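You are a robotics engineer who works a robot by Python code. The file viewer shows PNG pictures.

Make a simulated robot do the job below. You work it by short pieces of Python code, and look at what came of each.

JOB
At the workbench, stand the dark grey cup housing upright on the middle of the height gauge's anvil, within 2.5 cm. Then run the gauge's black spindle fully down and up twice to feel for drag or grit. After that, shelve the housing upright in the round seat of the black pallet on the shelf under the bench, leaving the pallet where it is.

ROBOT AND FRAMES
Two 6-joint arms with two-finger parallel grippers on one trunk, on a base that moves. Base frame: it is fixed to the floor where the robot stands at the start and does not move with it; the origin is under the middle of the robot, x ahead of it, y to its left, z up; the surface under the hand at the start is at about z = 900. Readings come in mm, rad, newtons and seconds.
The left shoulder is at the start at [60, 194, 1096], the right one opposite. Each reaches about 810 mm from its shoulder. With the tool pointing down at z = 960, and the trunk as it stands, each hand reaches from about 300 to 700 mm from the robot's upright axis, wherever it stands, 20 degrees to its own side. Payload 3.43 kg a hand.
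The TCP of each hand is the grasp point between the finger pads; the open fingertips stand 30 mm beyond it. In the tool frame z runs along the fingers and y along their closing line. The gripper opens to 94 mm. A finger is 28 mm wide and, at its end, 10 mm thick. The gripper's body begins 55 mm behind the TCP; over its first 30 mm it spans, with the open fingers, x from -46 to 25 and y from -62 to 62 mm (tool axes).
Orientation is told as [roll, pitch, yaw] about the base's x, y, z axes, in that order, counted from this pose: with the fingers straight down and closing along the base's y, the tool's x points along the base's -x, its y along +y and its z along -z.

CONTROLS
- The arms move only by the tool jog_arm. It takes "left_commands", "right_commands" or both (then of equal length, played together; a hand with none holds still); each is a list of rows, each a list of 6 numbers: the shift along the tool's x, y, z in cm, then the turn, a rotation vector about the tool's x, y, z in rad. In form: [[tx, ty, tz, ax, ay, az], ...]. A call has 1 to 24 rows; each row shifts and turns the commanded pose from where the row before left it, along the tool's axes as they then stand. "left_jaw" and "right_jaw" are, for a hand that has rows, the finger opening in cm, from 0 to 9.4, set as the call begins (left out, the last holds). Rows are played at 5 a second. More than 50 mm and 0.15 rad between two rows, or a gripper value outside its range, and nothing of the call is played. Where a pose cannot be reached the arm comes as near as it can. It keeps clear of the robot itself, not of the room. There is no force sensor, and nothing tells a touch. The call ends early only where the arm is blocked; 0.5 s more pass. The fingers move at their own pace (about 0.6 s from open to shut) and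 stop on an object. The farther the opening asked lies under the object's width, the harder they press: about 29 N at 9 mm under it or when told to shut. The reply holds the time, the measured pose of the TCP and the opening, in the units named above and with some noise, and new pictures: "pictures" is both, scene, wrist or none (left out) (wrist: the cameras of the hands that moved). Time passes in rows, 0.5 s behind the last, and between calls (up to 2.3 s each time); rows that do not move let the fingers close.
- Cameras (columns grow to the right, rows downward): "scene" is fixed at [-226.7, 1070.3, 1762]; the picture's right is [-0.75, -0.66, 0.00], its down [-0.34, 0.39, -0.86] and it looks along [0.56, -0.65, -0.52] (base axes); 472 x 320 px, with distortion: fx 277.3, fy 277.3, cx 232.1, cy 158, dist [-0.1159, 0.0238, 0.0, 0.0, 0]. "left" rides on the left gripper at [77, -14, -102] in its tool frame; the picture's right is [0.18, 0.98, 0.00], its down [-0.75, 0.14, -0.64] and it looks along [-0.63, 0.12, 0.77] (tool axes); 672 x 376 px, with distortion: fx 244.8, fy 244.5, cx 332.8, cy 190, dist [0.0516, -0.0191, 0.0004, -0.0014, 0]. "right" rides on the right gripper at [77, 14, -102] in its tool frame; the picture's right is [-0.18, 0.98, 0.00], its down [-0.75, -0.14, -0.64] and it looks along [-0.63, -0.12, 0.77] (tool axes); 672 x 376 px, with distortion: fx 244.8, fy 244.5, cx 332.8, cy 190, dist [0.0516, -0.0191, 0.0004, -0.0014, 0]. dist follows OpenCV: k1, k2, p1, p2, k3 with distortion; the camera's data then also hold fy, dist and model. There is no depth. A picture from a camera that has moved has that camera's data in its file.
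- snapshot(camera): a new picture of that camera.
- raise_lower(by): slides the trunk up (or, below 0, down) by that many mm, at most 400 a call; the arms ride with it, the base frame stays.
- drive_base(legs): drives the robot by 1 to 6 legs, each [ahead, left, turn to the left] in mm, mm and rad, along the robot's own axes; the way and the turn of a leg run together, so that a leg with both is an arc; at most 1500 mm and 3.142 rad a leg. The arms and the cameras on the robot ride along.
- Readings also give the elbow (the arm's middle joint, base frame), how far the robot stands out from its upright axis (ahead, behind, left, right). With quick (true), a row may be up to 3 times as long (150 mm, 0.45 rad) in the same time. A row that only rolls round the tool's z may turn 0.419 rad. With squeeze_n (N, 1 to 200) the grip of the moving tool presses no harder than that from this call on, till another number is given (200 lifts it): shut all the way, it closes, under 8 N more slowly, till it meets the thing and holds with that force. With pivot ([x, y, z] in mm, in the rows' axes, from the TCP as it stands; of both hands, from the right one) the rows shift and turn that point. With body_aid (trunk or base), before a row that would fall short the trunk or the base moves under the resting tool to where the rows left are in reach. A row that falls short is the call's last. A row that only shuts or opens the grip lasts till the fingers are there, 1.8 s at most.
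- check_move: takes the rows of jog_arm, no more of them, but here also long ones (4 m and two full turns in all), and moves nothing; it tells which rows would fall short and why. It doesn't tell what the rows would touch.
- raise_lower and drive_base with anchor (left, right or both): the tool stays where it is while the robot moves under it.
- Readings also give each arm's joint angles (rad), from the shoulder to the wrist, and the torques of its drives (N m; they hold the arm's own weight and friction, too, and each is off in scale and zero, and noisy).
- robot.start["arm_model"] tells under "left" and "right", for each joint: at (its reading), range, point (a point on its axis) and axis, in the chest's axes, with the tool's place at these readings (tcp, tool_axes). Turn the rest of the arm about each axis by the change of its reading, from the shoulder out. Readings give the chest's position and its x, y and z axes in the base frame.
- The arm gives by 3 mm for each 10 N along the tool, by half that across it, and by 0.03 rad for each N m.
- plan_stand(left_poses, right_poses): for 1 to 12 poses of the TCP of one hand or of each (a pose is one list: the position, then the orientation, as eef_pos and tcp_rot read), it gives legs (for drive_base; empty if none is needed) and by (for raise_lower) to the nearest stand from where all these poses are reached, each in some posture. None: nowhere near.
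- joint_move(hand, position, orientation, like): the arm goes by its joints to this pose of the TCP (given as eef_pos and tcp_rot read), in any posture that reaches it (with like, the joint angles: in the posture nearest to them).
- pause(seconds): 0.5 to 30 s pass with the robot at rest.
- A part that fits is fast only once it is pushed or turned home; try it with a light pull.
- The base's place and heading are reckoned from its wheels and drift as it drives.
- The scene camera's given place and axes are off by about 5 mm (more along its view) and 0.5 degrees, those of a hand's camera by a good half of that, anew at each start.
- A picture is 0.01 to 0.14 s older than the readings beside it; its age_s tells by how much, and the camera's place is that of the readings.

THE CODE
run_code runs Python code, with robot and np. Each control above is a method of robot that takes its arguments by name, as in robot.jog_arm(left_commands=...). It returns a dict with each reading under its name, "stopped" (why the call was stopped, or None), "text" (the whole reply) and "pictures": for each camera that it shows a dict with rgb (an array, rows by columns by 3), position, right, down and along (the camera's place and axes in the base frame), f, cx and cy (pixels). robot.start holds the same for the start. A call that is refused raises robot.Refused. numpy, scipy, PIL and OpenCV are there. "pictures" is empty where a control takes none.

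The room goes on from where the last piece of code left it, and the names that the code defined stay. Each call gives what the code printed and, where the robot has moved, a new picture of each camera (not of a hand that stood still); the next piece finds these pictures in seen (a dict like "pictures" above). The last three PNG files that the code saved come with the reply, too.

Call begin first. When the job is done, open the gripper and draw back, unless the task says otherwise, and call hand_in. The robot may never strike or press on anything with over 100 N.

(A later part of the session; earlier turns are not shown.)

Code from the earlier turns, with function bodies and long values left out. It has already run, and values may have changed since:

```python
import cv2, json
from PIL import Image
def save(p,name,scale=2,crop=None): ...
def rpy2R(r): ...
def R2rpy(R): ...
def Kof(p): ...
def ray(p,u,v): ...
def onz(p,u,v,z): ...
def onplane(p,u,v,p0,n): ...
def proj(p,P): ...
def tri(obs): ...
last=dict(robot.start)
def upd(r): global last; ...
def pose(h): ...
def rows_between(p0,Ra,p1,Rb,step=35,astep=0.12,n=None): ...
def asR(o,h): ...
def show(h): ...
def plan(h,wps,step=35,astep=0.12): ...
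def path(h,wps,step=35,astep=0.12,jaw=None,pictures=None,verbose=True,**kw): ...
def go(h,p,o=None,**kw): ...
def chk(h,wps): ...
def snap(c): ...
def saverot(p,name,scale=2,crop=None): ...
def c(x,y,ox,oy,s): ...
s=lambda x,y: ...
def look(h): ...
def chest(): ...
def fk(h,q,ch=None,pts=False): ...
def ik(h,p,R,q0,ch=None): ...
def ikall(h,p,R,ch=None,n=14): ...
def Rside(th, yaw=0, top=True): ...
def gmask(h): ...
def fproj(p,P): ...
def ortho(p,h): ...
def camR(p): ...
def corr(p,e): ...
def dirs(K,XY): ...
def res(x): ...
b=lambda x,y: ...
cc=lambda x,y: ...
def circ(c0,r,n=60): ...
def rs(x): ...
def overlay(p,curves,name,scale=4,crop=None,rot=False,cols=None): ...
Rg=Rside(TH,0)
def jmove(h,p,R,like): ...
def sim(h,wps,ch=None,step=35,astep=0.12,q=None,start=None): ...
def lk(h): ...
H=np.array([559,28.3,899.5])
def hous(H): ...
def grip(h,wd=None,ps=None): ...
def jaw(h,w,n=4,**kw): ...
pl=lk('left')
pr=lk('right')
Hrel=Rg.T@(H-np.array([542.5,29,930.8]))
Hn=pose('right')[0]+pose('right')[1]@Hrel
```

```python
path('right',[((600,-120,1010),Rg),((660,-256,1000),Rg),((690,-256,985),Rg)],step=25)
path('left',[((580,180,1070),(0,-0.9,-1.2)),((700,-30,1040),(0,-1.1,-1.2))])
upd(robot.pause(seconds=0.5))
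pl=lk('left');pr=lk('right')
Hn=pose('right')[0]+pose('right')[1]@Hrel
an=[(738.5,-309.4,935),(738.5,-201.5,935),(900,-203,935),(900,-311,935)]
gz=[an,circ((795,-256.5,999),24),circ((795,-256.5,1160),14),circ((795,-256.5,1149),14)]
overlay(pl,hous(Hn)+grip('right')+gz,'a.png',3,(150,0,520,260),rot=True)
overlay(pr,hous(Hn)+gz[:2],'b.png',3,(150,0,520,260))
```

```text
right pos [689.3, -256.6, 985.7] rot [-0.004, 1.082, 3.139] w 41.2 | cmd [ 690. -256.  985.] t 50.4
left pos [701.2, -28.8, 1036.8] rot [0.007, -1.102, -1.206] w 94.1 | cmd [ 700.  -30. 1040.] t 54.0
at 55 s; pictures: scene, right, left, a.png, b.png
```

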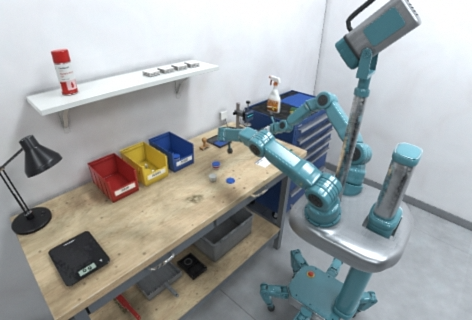

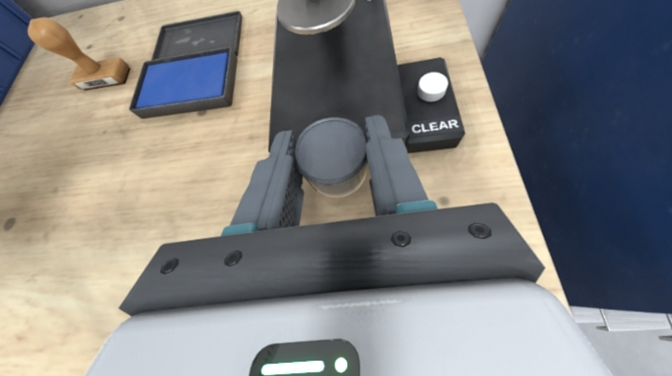

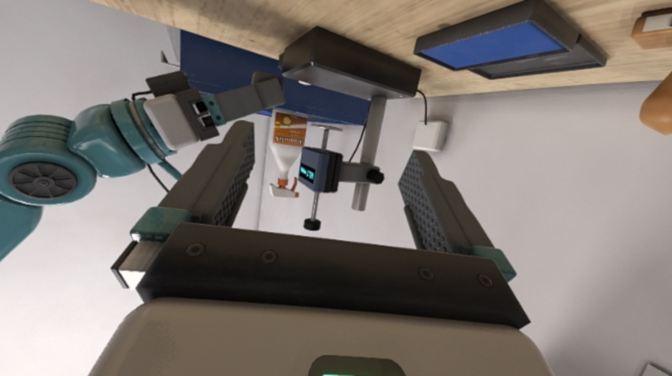

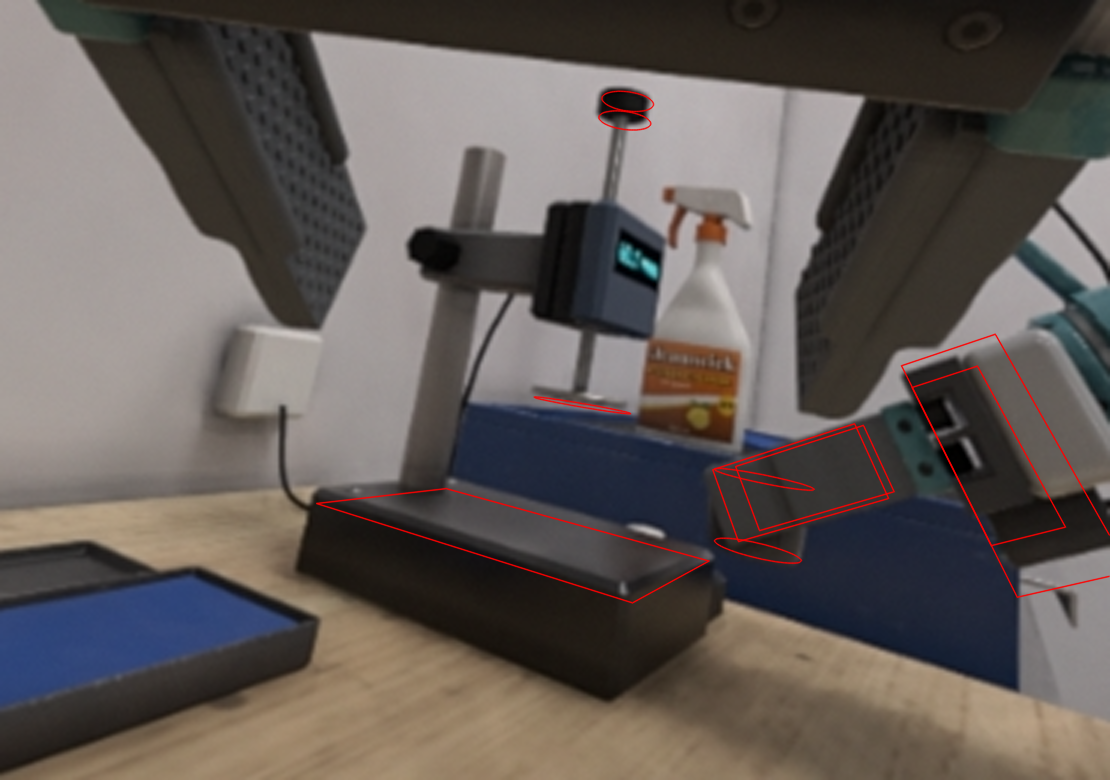

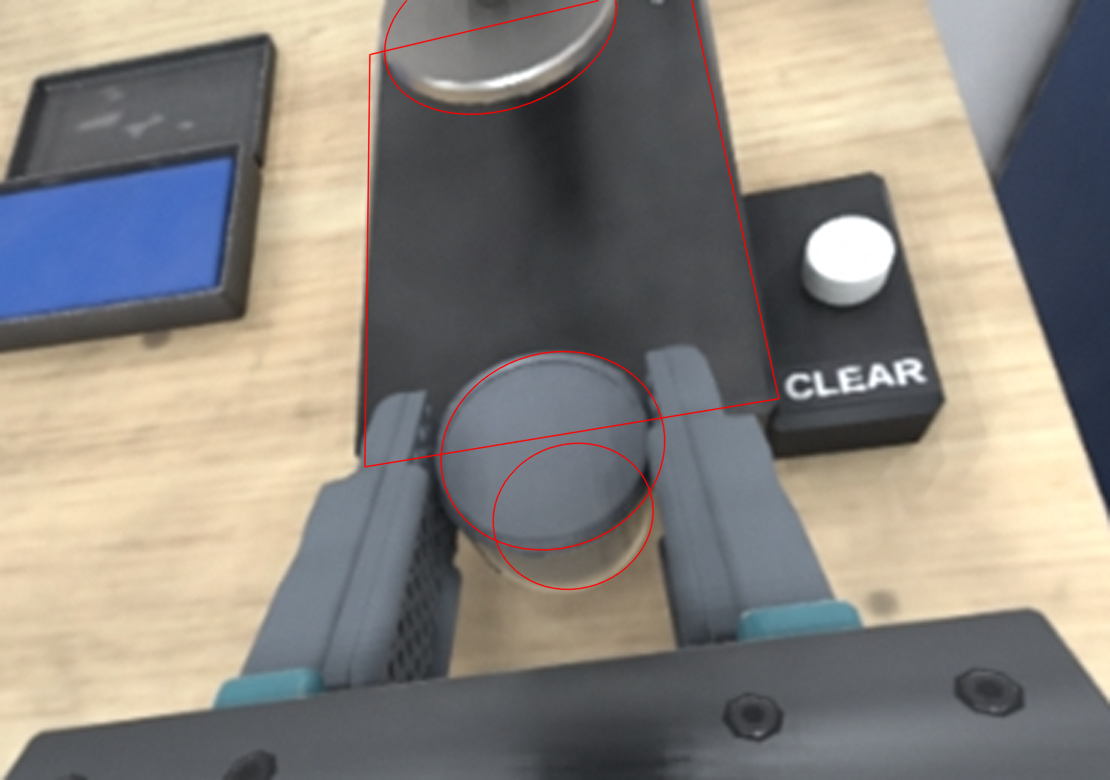

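```python
an=[(739,-309.4,940),(739,-202.5,940),(905,-205,940),(905,-312,940)]
gz=[an,circ((796,-256.5,1000),23.5),circ((796,-256.5,1161),14),circ((796,-256.5,1150),14)]
def view2(cl=(230,20,430,240),cr=(150,0,520,260)):
    global pl,pr
    upd(robot.pause(seconds=0.5));show('right')
    pl=lk('left');pr=lk('right')
    Hn=pose('right')[0]+pose('right')[1]@Hrel
    overlay(pl,hous(Hn)[:1]+gz,'a.png',5,cl,rot=True)
    overlay(pr,hous(Hn)+gz[:2],'b.png',2,cr)
path('right',[((720,-256.5,981),Rg),((760,-256.5,978),Rg)],step=12)
view2()
```

```text
right pos [761.7, -256.9, 977.6] rot [-0.004, 1.082, 3.139] w 41.2 | cmd [ 760.  -256.5  978. ] t 56.4
right pos [760.2, -257.0, 977.7] rot [-0.002, 1.082, 3.141] w 41.2 | cmd [ 760.  -256.5  978. ] t 56.9
at 57 s; pictures: scene, right, a.png, b.png
```

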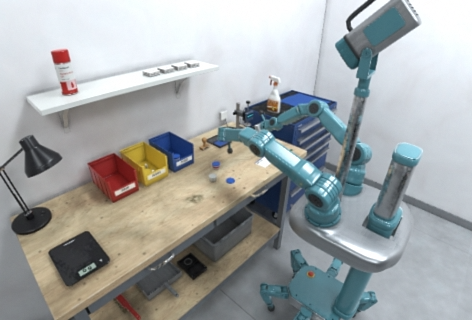

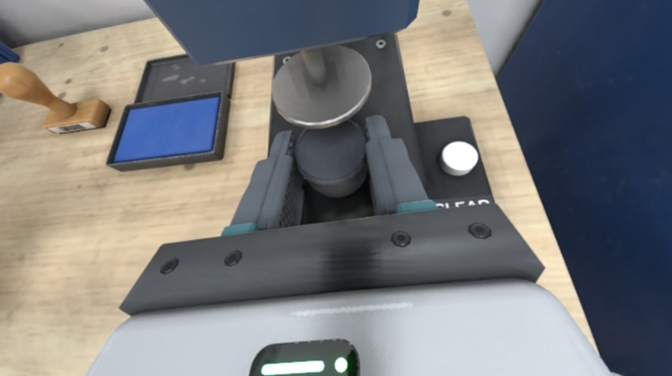

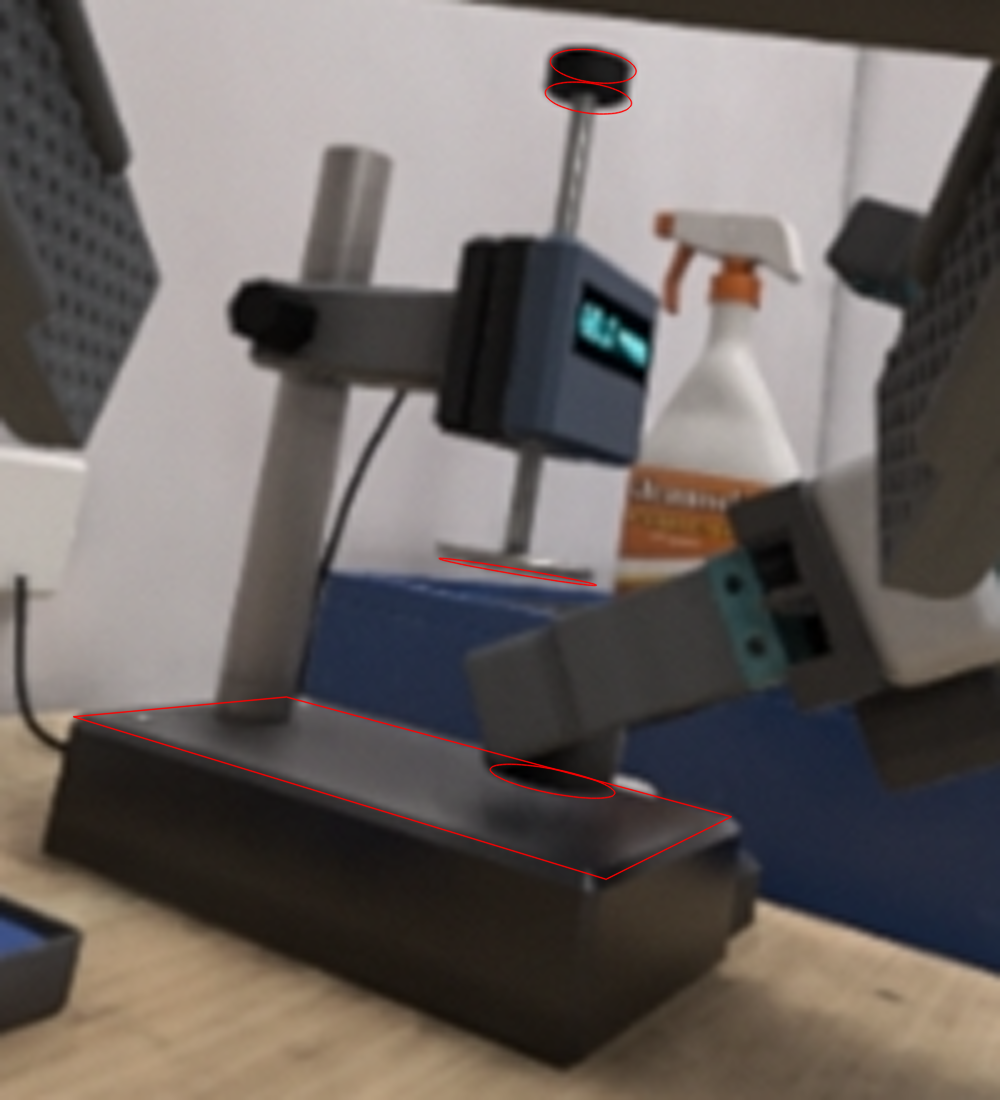

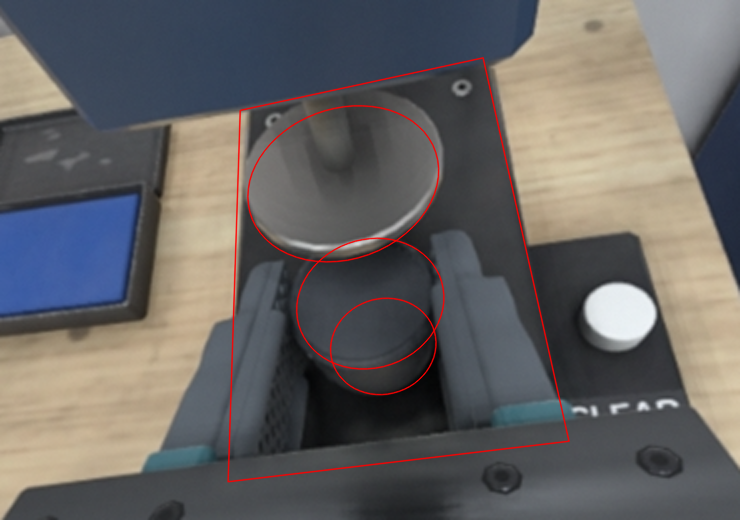

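```python
path('right',[((775,-256.5,976),Rg),((788.5,-256.5,975),Rg)],step=7)
view2()
```

```text
right pos [787.8, -256.1, 975.1] rot [-0.002, 1.085, -3.143] w 41.2 | cmd [ 788.5 -256.5  975. ] t 58.5
right pos [787.7, -256.3, 974.9] rot [-0.002, 1.081, 3.142] w 41.2 | cmd [ 788.5 -256.5  975. ] t 59.0
at 59 s; pictures: scene, right, a.png, b.png
```

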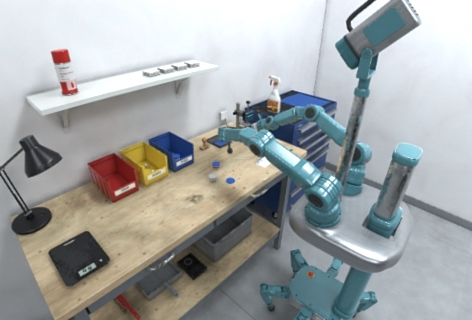

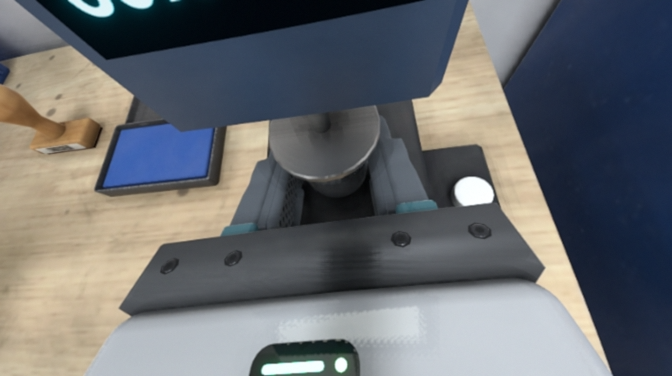

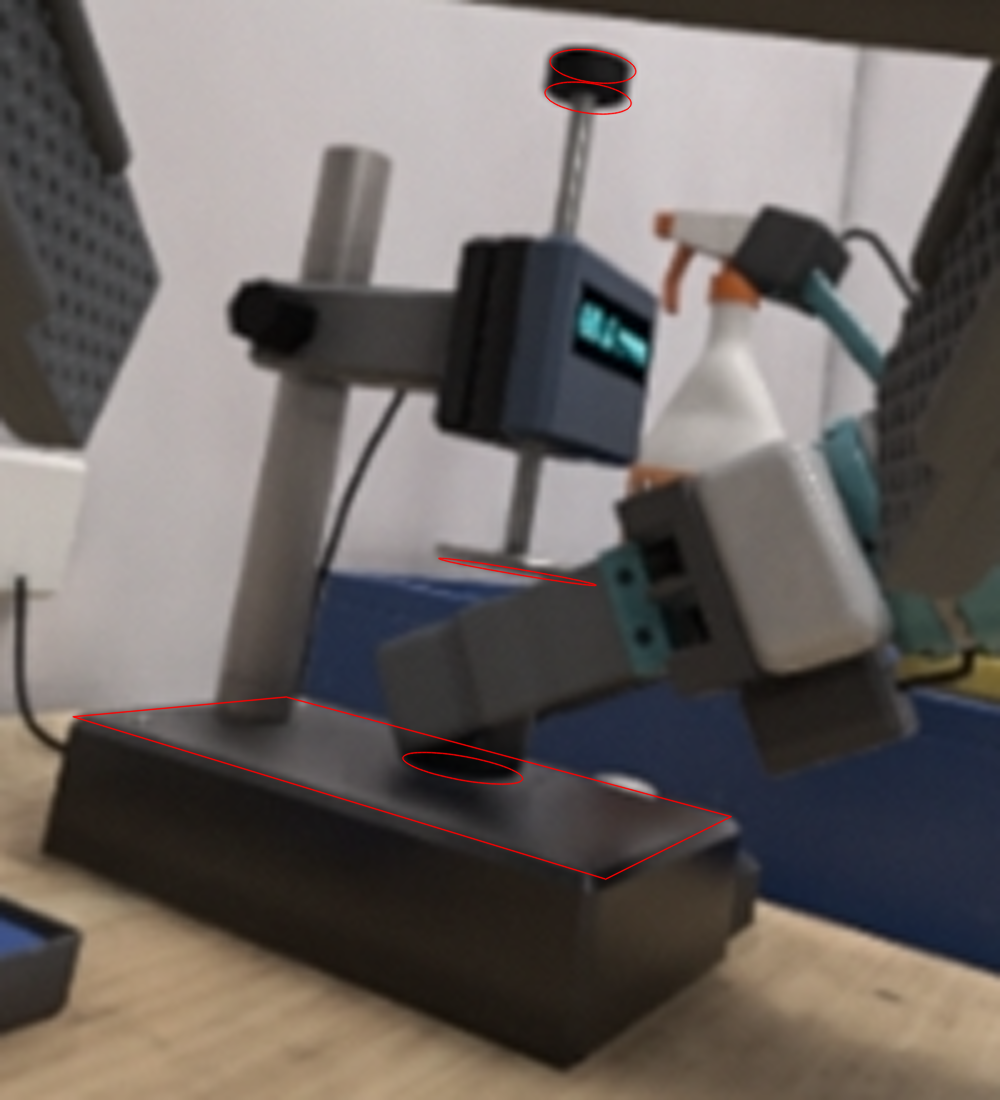

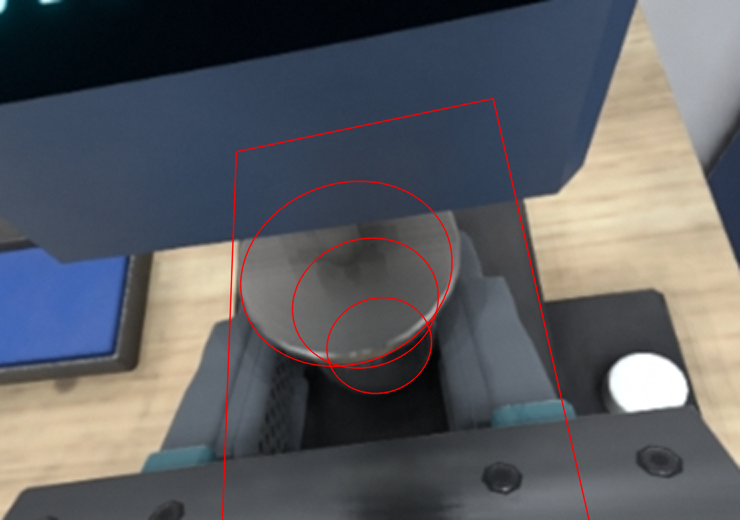

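```python
print(last['right_joint torques'])
for z in (972.5,971,970):
    go('right',(788.5,-256.5,z),Rg);upd(robot.pause(seconds=0.5));print(last['right_eef_pos'],last['right_joint torques'])
view2()
```

```text
[-7.25, -14.17, -0.52, -4.91, -0.16, -1.19, 0.02]
right pos [789.3, -257.5, 972.0] rot [-0.001, 1.081, -3.142] w 41.2 | cmd [ 788.5 -256.5  972.5] t 59.4
[789.3, -257.5, 971.9] [-7.31, -13.91, -0.03, -5.29, -0.17, -1.21, -0.02]
right pos [788.0, -256.8, 972.3] rot [-0.004, 1.083, 3.14] w 41.2 | cmd [ 788.5 -256.5  971. ] t 60.3
[788.0, -256.9, 972.3] [-6.95, -13.48, -0.01, -4.77, -0.16, -1.09, -0.03]
right pos [787.9, -256.9, 972.3] rot [-0.001, 1.086, -3.139] w 41.2 | cmd [ 788.5 -256.5  970. ] t 61.4
[788.0, -256.9, 972.3] [-6.34, -11.83, -0.44, -3.9, -0.07, -0.61, -0.05]
right pos [788.0, -256.9, 972.3] rot [-0.001, 1.086, -3.139] w 41.2 | cmd [ 788.5 -256.5  970. ] t 62.4
at 62 s; pictures: scene, right, a.png, b.png
```

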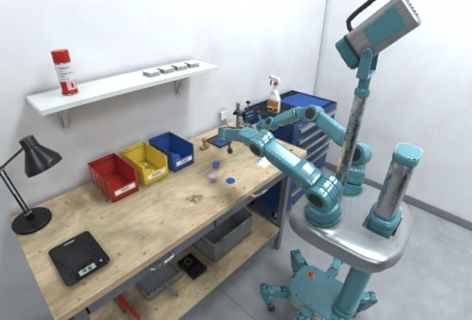

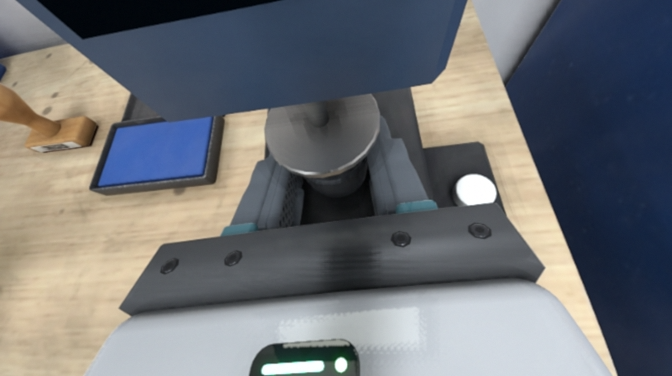

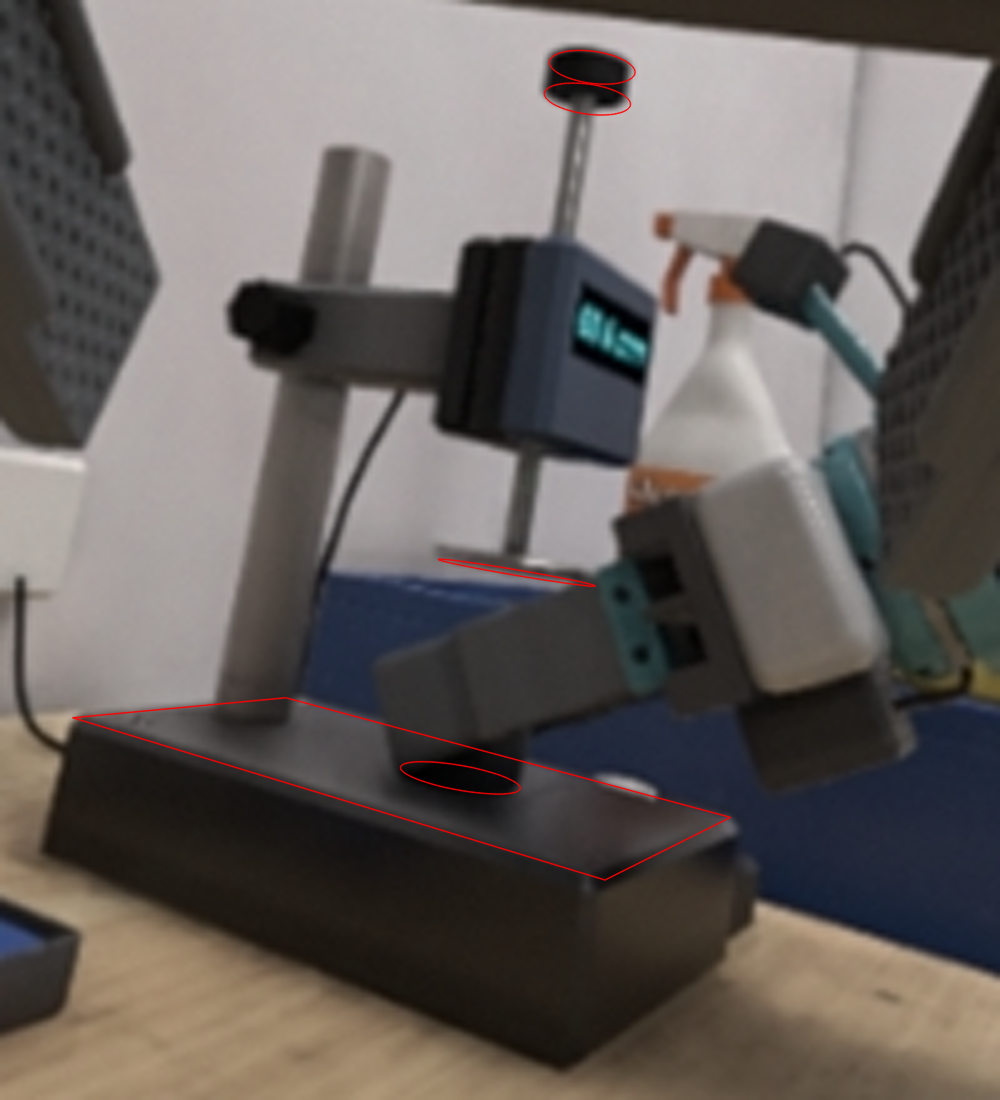

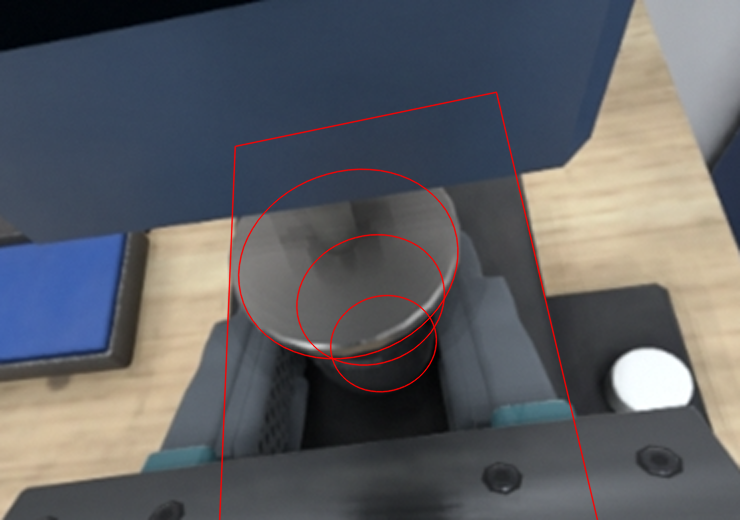

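```python
go('right',(788.5,-256.5,971.3),Rg)
jaw('right',6.6,n=4)
path('right',[((780,-256.5,974),Rg),((745,-256.5,979),Rg),((700,-256.5,1000),Rg)],step=12)
upd(robot.pause(seconds=0.5))
pl=lk('left');pr=lk('right')
HA=np.array([804.5,-256.7,941])
overlay(pl,hous(HA)+gz,'a.png',5,(230,20,430,240),rot=True)
overlay(pr,hous(HA)+gz[:2],'b.png',3,(150,0,520,260))
```

```text
right pos [788.0, -256.9, 972.3] rot [-0.003, 1.087, 3.14] w 41.2 | cmd [ 788.5 -256.5  971.3] t 62.7
right pos [788.9, -258.1, 970.6] rot [-0.001, 1.085, 3.142] w 65.7 | cmd [ 788.5 -256.5  971.3] t 63.8
right pos [701.1, -256.0, 1000.0] rot [-0.002, 1.087, 3.142] w 65.7 | cmd [ 700.  -256.5 1000. ] t 66.0
at 67 s; pictures: scene, right, a.png, b.png
```

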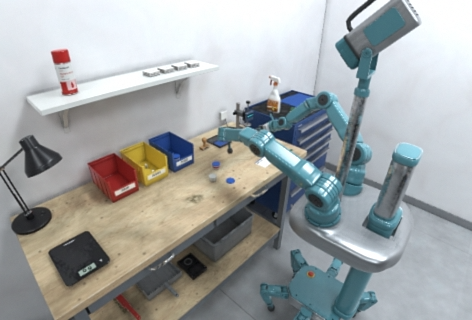

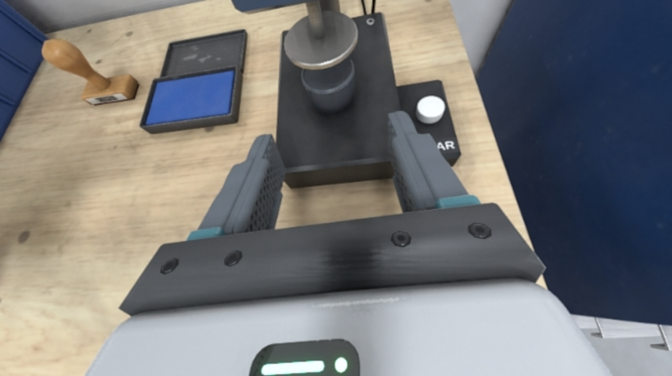

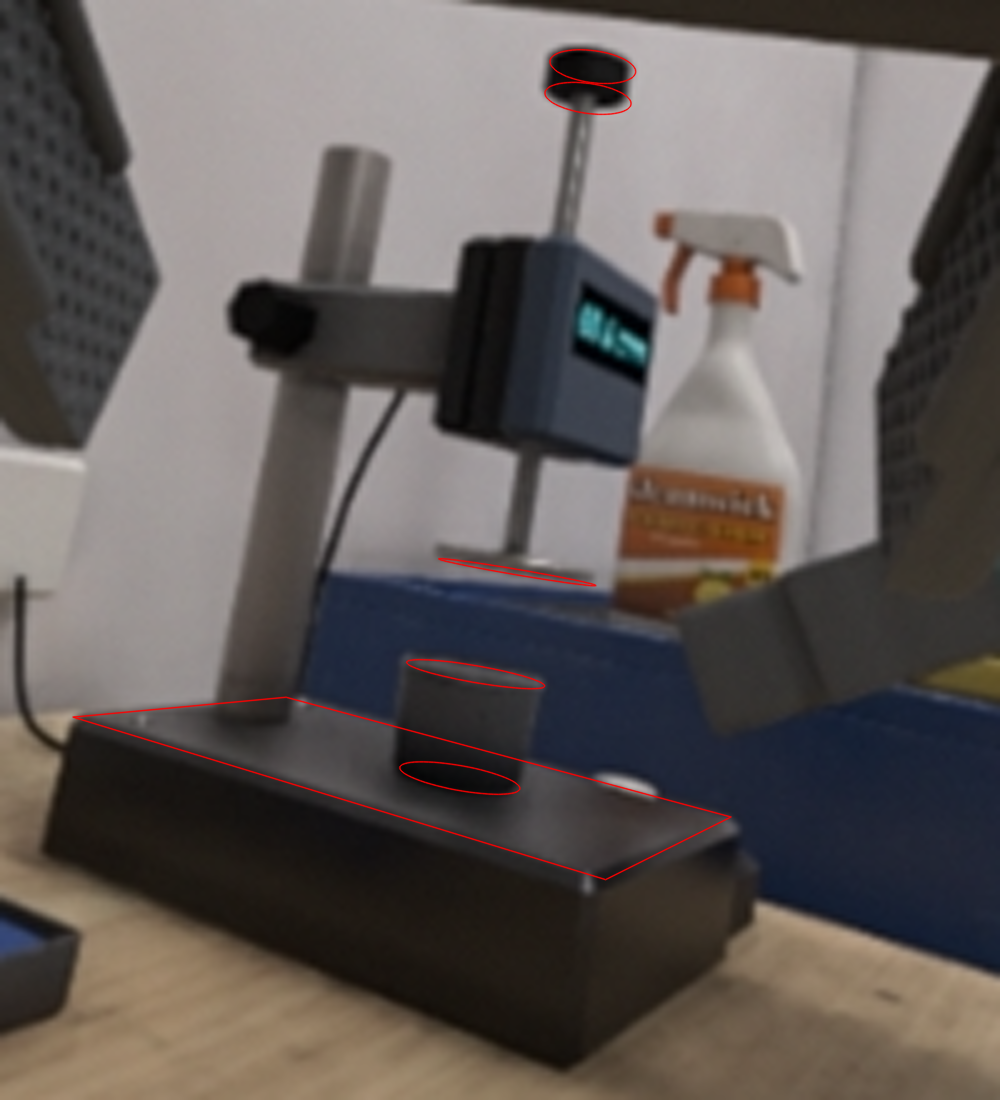

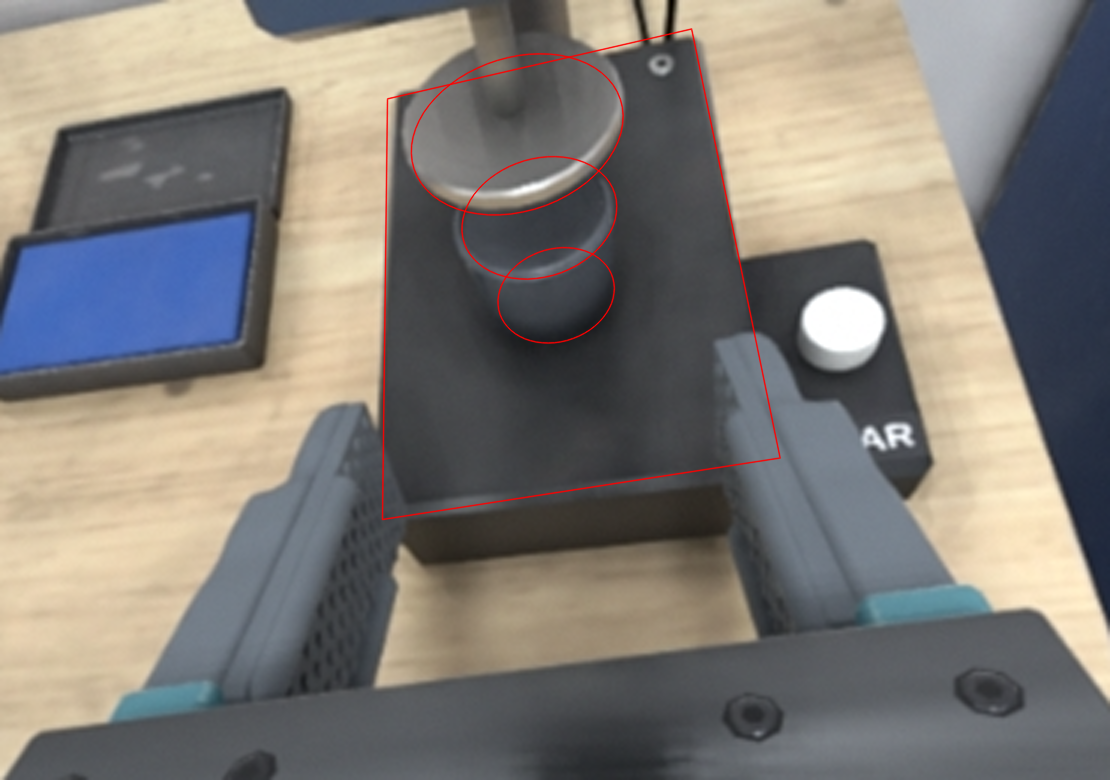

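```python
Rk=Rside(np.radians(20),-0.35)
K=np.array([796.5,-256.5,1156.])
Tk=K-15*Rk[:,2]
print(Tk)
sim('left',[((610,-20,1030),(0,-1.0,-0.85))])
sim('right',[((670,-250,1020),Rg),((690,-230,1100),Rk),(Tk-80*Rk[:,2]+[0,0,0],Rk),(Tk,Rk),(Tk-[0,0,33],Rk)])
```

```text
[ 783.259 -251.667 1161.13 ]
[ 610.  -20. 1030.] [-0.22  0.75  0.    1.71  1.68  0.29 -2.33] maxstep 0.35 err 0.0 elbow [ 296.  218. 1310.] wrist [ 496.  110. 1141.]
[ 670. -250. 1020.] [ 0.11  0.66  0.    1.78  0.17 -0.41  2.63] maxstep 0.08 err 0.0 elbow [ 281. -295. 1303.] wrist [ 489. -250. 1116.]
[ 690. -230. 1100.] [-0.12  0.67  0.    1.66  0.9  -0.73  2.19] maxstep 0.24 err 0.0 elbow [ 282. -247. 1319.] wrist [ 509. -164. 1170.]
[ 712.641 -225.889 1188.492] [-0.18  0.62  0.    1.42  1.28 -0.64  1.74] maxstep 0.16 err 0.0 elbow [ 270. -239. 1332.] wrist [ 532. -160. 1259.]
[ 783.259 -251.667 1161.13 ] [-0.1   0.87  0.    1.01  1.46 -0.53  1.48] maxstep 0.16 err 0.0 elbow [ 325. -230. 1271.] wrist [ 602. -186. 1231.]
[ 783.259 -251.667 1128.13 ] [-0.08  0.9   0.    1.07  1.31 -0.53  1.66] maxstep 0.18 err 0.0 elbow [ 330. -232. 1262.] wrist [ 602. -186. 1198.]
at 67 s; pictures: none, as the robot has not moved
```

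```python
go('left',(610,-20,1030),(0,-1.0,-0.85),step=20,astep=0.06)
path('right',[((670,-250,1020),Rg),((690,-230,1100),Rk),(Tk-70*Rk[:,2],Rk)],step=25,astep=0.08)
upd(robot.pause(seconds=0.5))
pl=lk('left');pr=lk('right')
kn=lambda K:[circ(K+[0,0,6],14),circ(K-[0,0,6],14)]
overlay(pl,hous(HA)+kn(K),'a.png',4,(180,20,430,250),rot=True)
overlay(pr,kn(K),'b.png',5,(250,20,430,200))
```

```text
left pos [610.9, -19.4, 1029.1] rot [0.001, -1.002, -0.851] w 94.1 | cmd [ 610.  -20. 1030.] t 68.6
right pos [722.4, -229.2, 1184.1] rot [0.003, 1.221, 2.796] w 65.7 | cmd [ 721.469 -229.111 1185.072] t 71.3
at 72 s; pictures: scene, right, left, a.png, b.png
```

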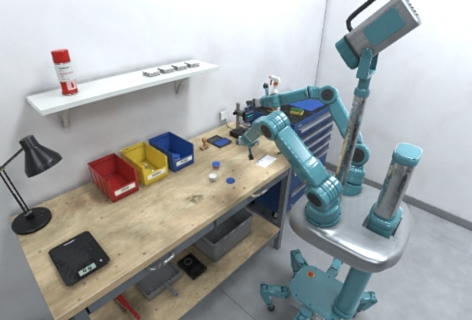

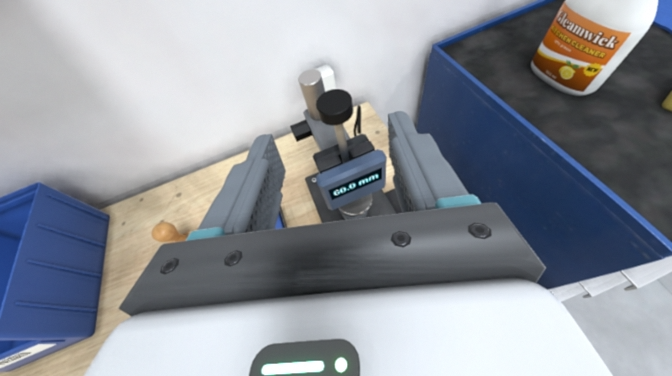

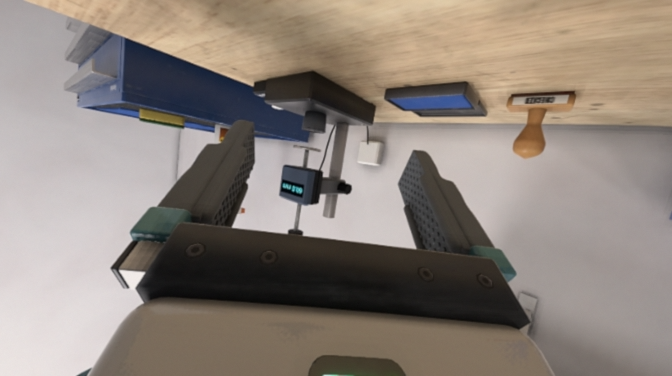

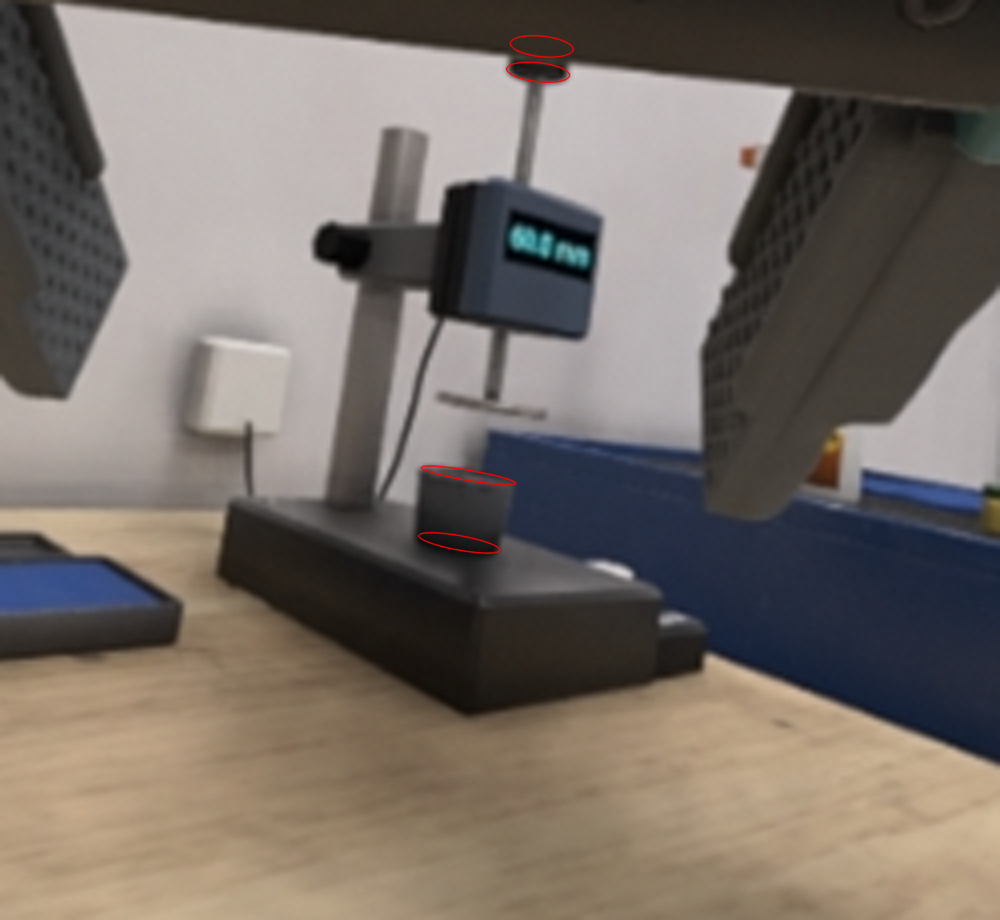

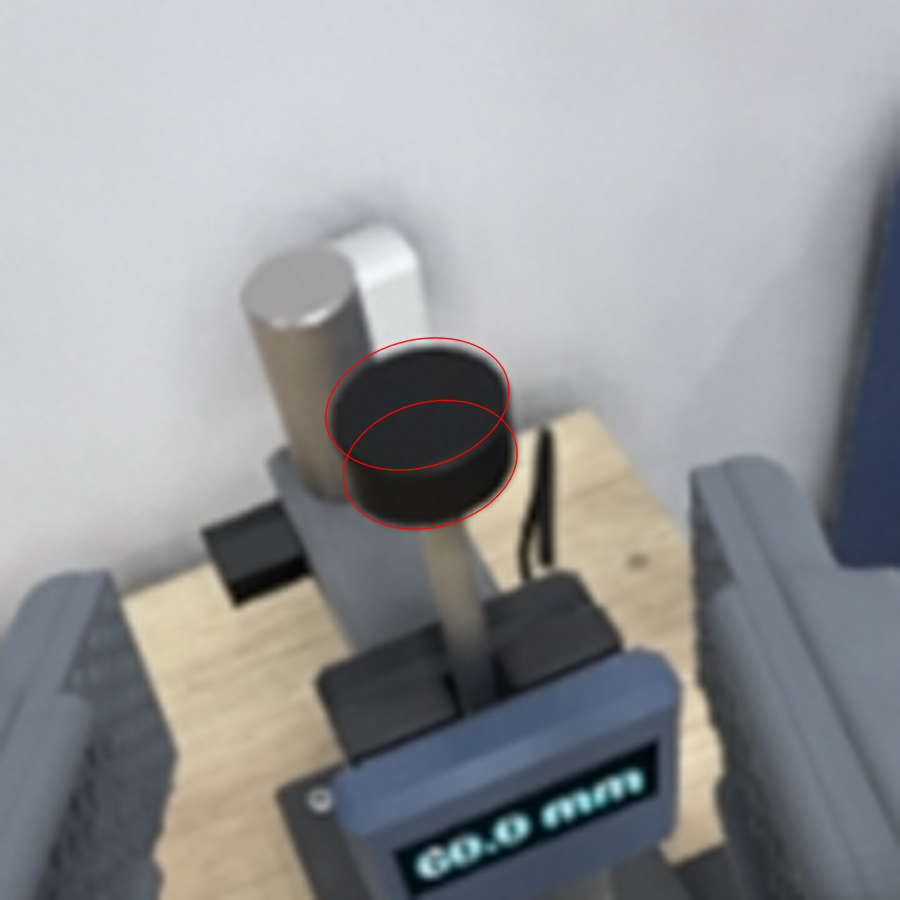

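```python
go('left',(665,-85,1035),(0,-1.12,-0.85),step=20,astep=0.06)
go('right',Tk,Rk,step=12,jaw=5.5)
upd(robot.pause(seconds=0.5));show('right')
pl=lk('left');pr=lk('right')
overlay(pl,kn(K)+grip('right')[:2],'a.png',4,(180,20,430,250),rot=True)
overlay(pr,kn(K)+grip('right')[:2],'b.png',4,(220,50,450,250))
```

```text
left pos [665.7, -85.5, 1034.8] rot [-0.003, -1.119, -0.849] w 94.1 | cmd [ 665.  -85. 1035.] t 73.3
right pos [784.2, -252.0, 1159.2] rot [0.005, 1.219, 2.796] w 55.0 | cmd [ 783.259 -251.667 1161.13 ] t 75.3
right pos [784.0, -252.1, 1159.4] rot [0.005, 1.219, 2.796] w 55.0 | cmd [ 783.259 -251.667 1161.13 ] t 75.8
at 76 s; pictures: scene, right, left, a.png, b.png
```

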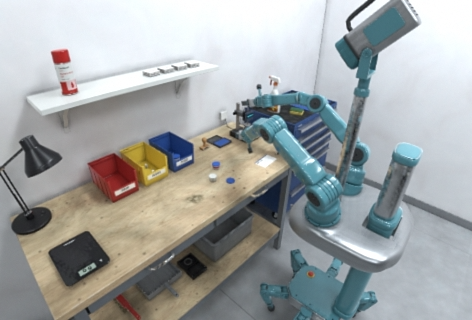

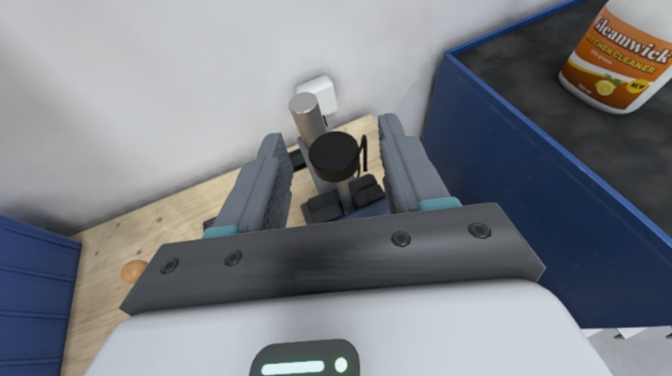

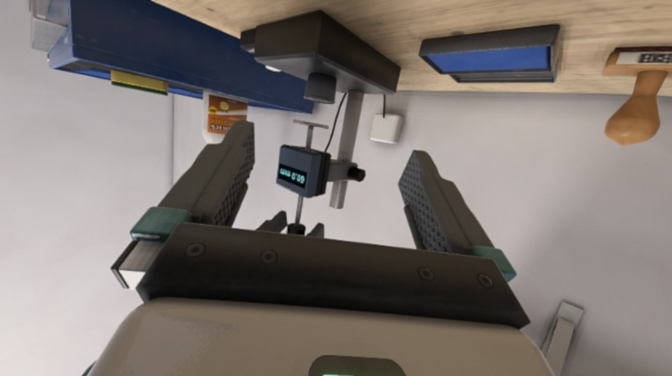

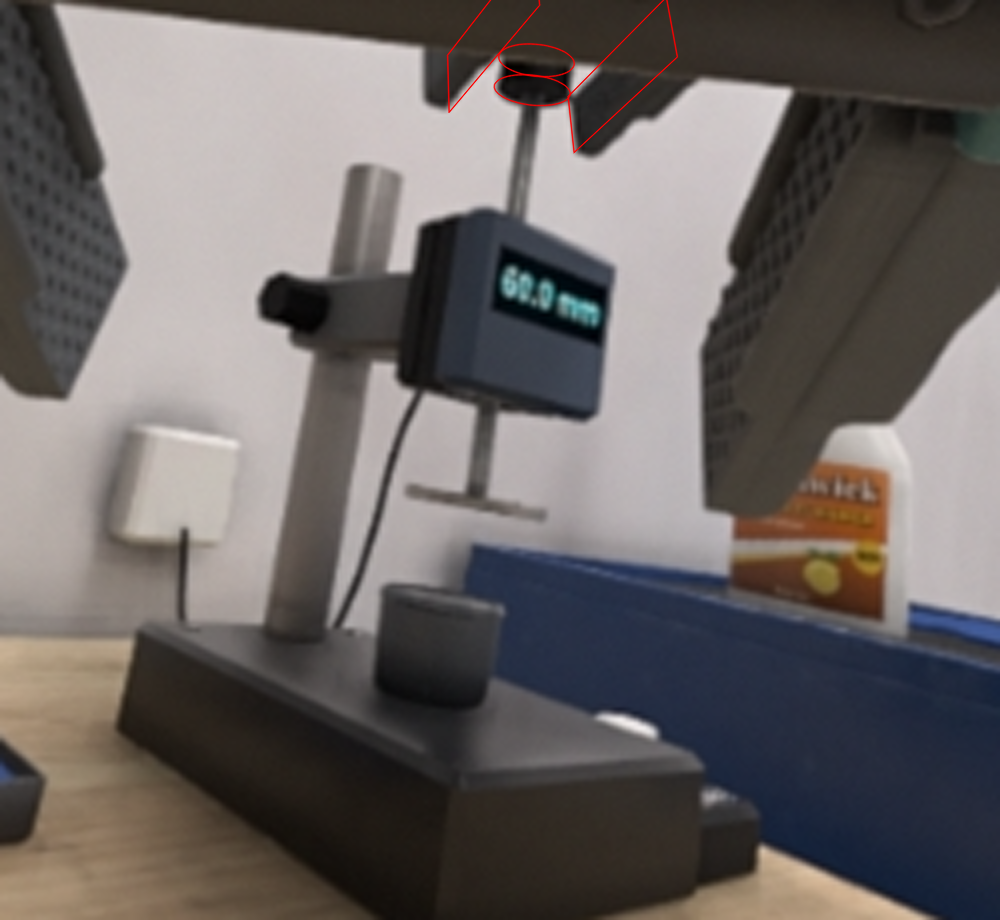

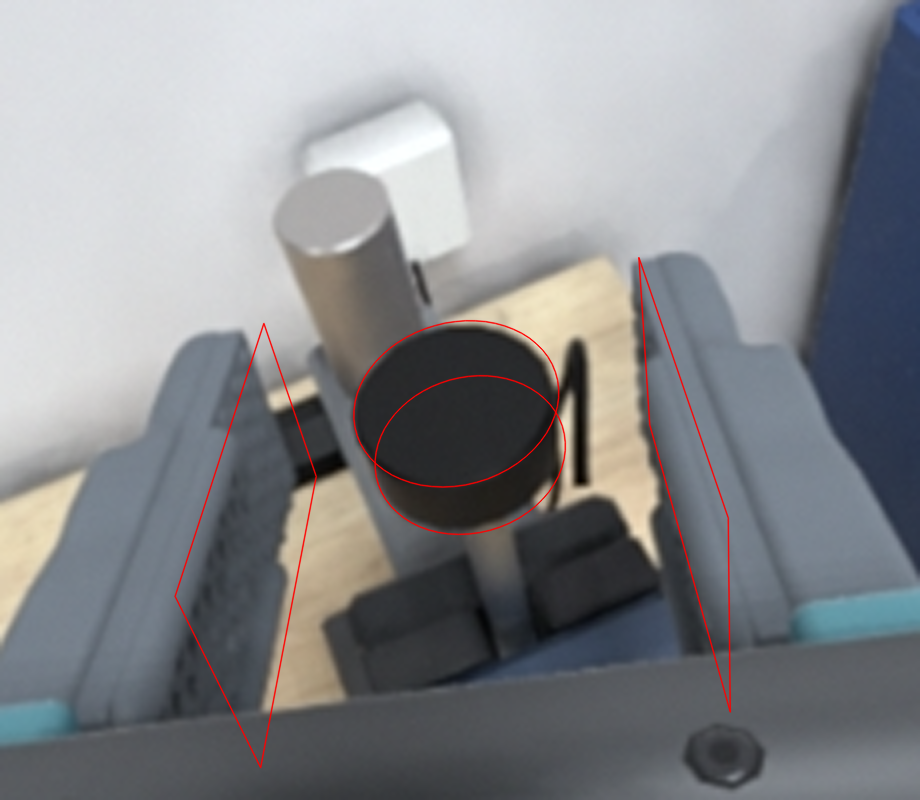

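```python
Tk2=Tk+0.7*Rk[:,1]
go('right',Tk2,Rk)
jaw('right',0,n=5,squeeze_n=20);print(last['right_joint torques'])
strip=[]
def stroke(dz,step=6):
    go('right',Tk2+[0,0,dz],Rk,step=step,verbose=False);upd(robot.pause(seconds=0.5))
    p=lk('left');im=cv2.resize(p['rgb'][60:240,260:350][::-1,::-1],None,fx=4,fy=4,interpolation=cv2.INTER_CUBIC).copy()
    cv2.putText(im,str(dz),(5,25),0,.9,(255,0,0),2);strip.append(im)
    print(dz,last['right_eef_pos'],last['right_gripper_width'],last['right_joint torques'],last['clock'])
for dz in (0,-10,-20,-27): stroke(dz)
Image.fromarray(np.hstack(strip)).save('a.png')
```

```text
right pos [786.4, -252.7, 1160.8] rot [0.003, 1.219, 2.794] w 55.0 | cmd [ 783.019 -252.324 1161.13 ] t 76.3
right pos [784.3, -252.9, 1160.9] rot [0.0, 1.218, 2.792] w 27.4 | cmd [ 783.019 -252.324 1161.13 ] t 78.3
[-8.38, -12.81, -0.2, -5.71, -0.53, 0.81, -0.15]
0 [784.3, -252.9, 1160.9] 27.4 [-9.23, -12.63, -0.16, -5.7, -0.75, 0.83, 0.07] 79.1
-10 [783.3, -253.6, 1151.7] 27.4 [-7.15, -12.54, -0.52, -5.19, -0.38, 0.23, -0.07] 80.4
-20 [783.9, -254.4, 1140.6] 27.4 [-8.3, -11.66, -0.26, -4.84, -0.3, 0.33, -0.01] 81.6
-27 [783.5, -253.5, 1135.0] 27.4 [-6.93, -11.71, -0.42, -4.58, -0.41, 0.07, 0.0] 82.8
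at 83 s; pictures: scene, right, a.png
```

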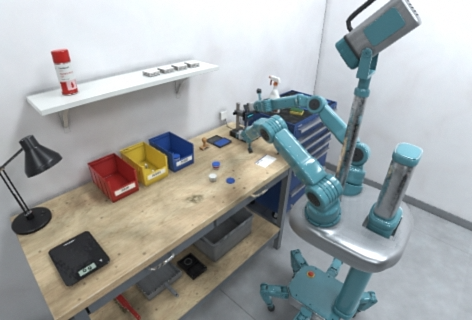

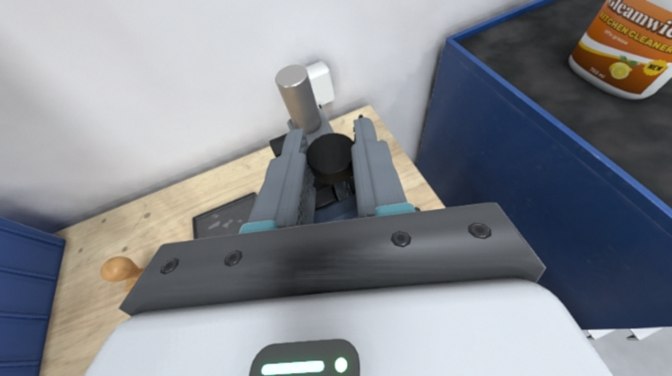

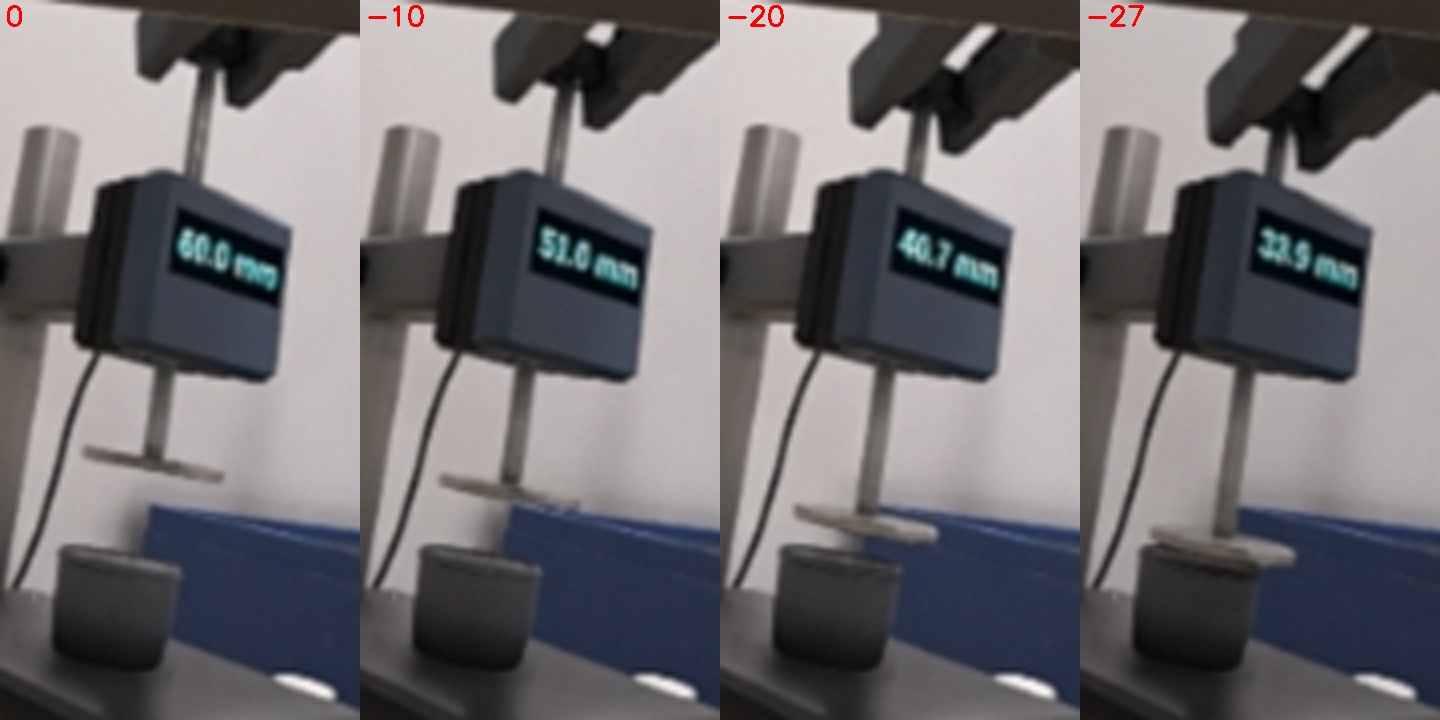

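```python
strip=[]
for dz in (-30,-32,-33.5,-35): stroke(dz,step=3)
Image.fromarray(np.hstack(strip)).save('a.png')
```

```text
-30 [783.6, -253.1, 1132.2] 27.4 [-6.95, -12.25, -0.45, -4.81, -0.36, -0.01, -0.05] 83.9
-32 [784.0, -253.9, 1130.9] 27.4 [-6.04, -10.77, -0.15, -3.79, -0.17, -0.1, -0.03] 85.0
-33.5 [784.0, -253.9, 1130.8] 27.4 [-5.48, -9.89, -0.36, -2.82, -0.04, -0.12, -0.03] 85.9
-35 [784.0, -253.9, 1130.7] 27.4 [-5.09, -8.14, -0.36, -1.69, 0.39, -0.02, 0.0] 86.8
at 87 s; pictures: scene, right, a.png
```

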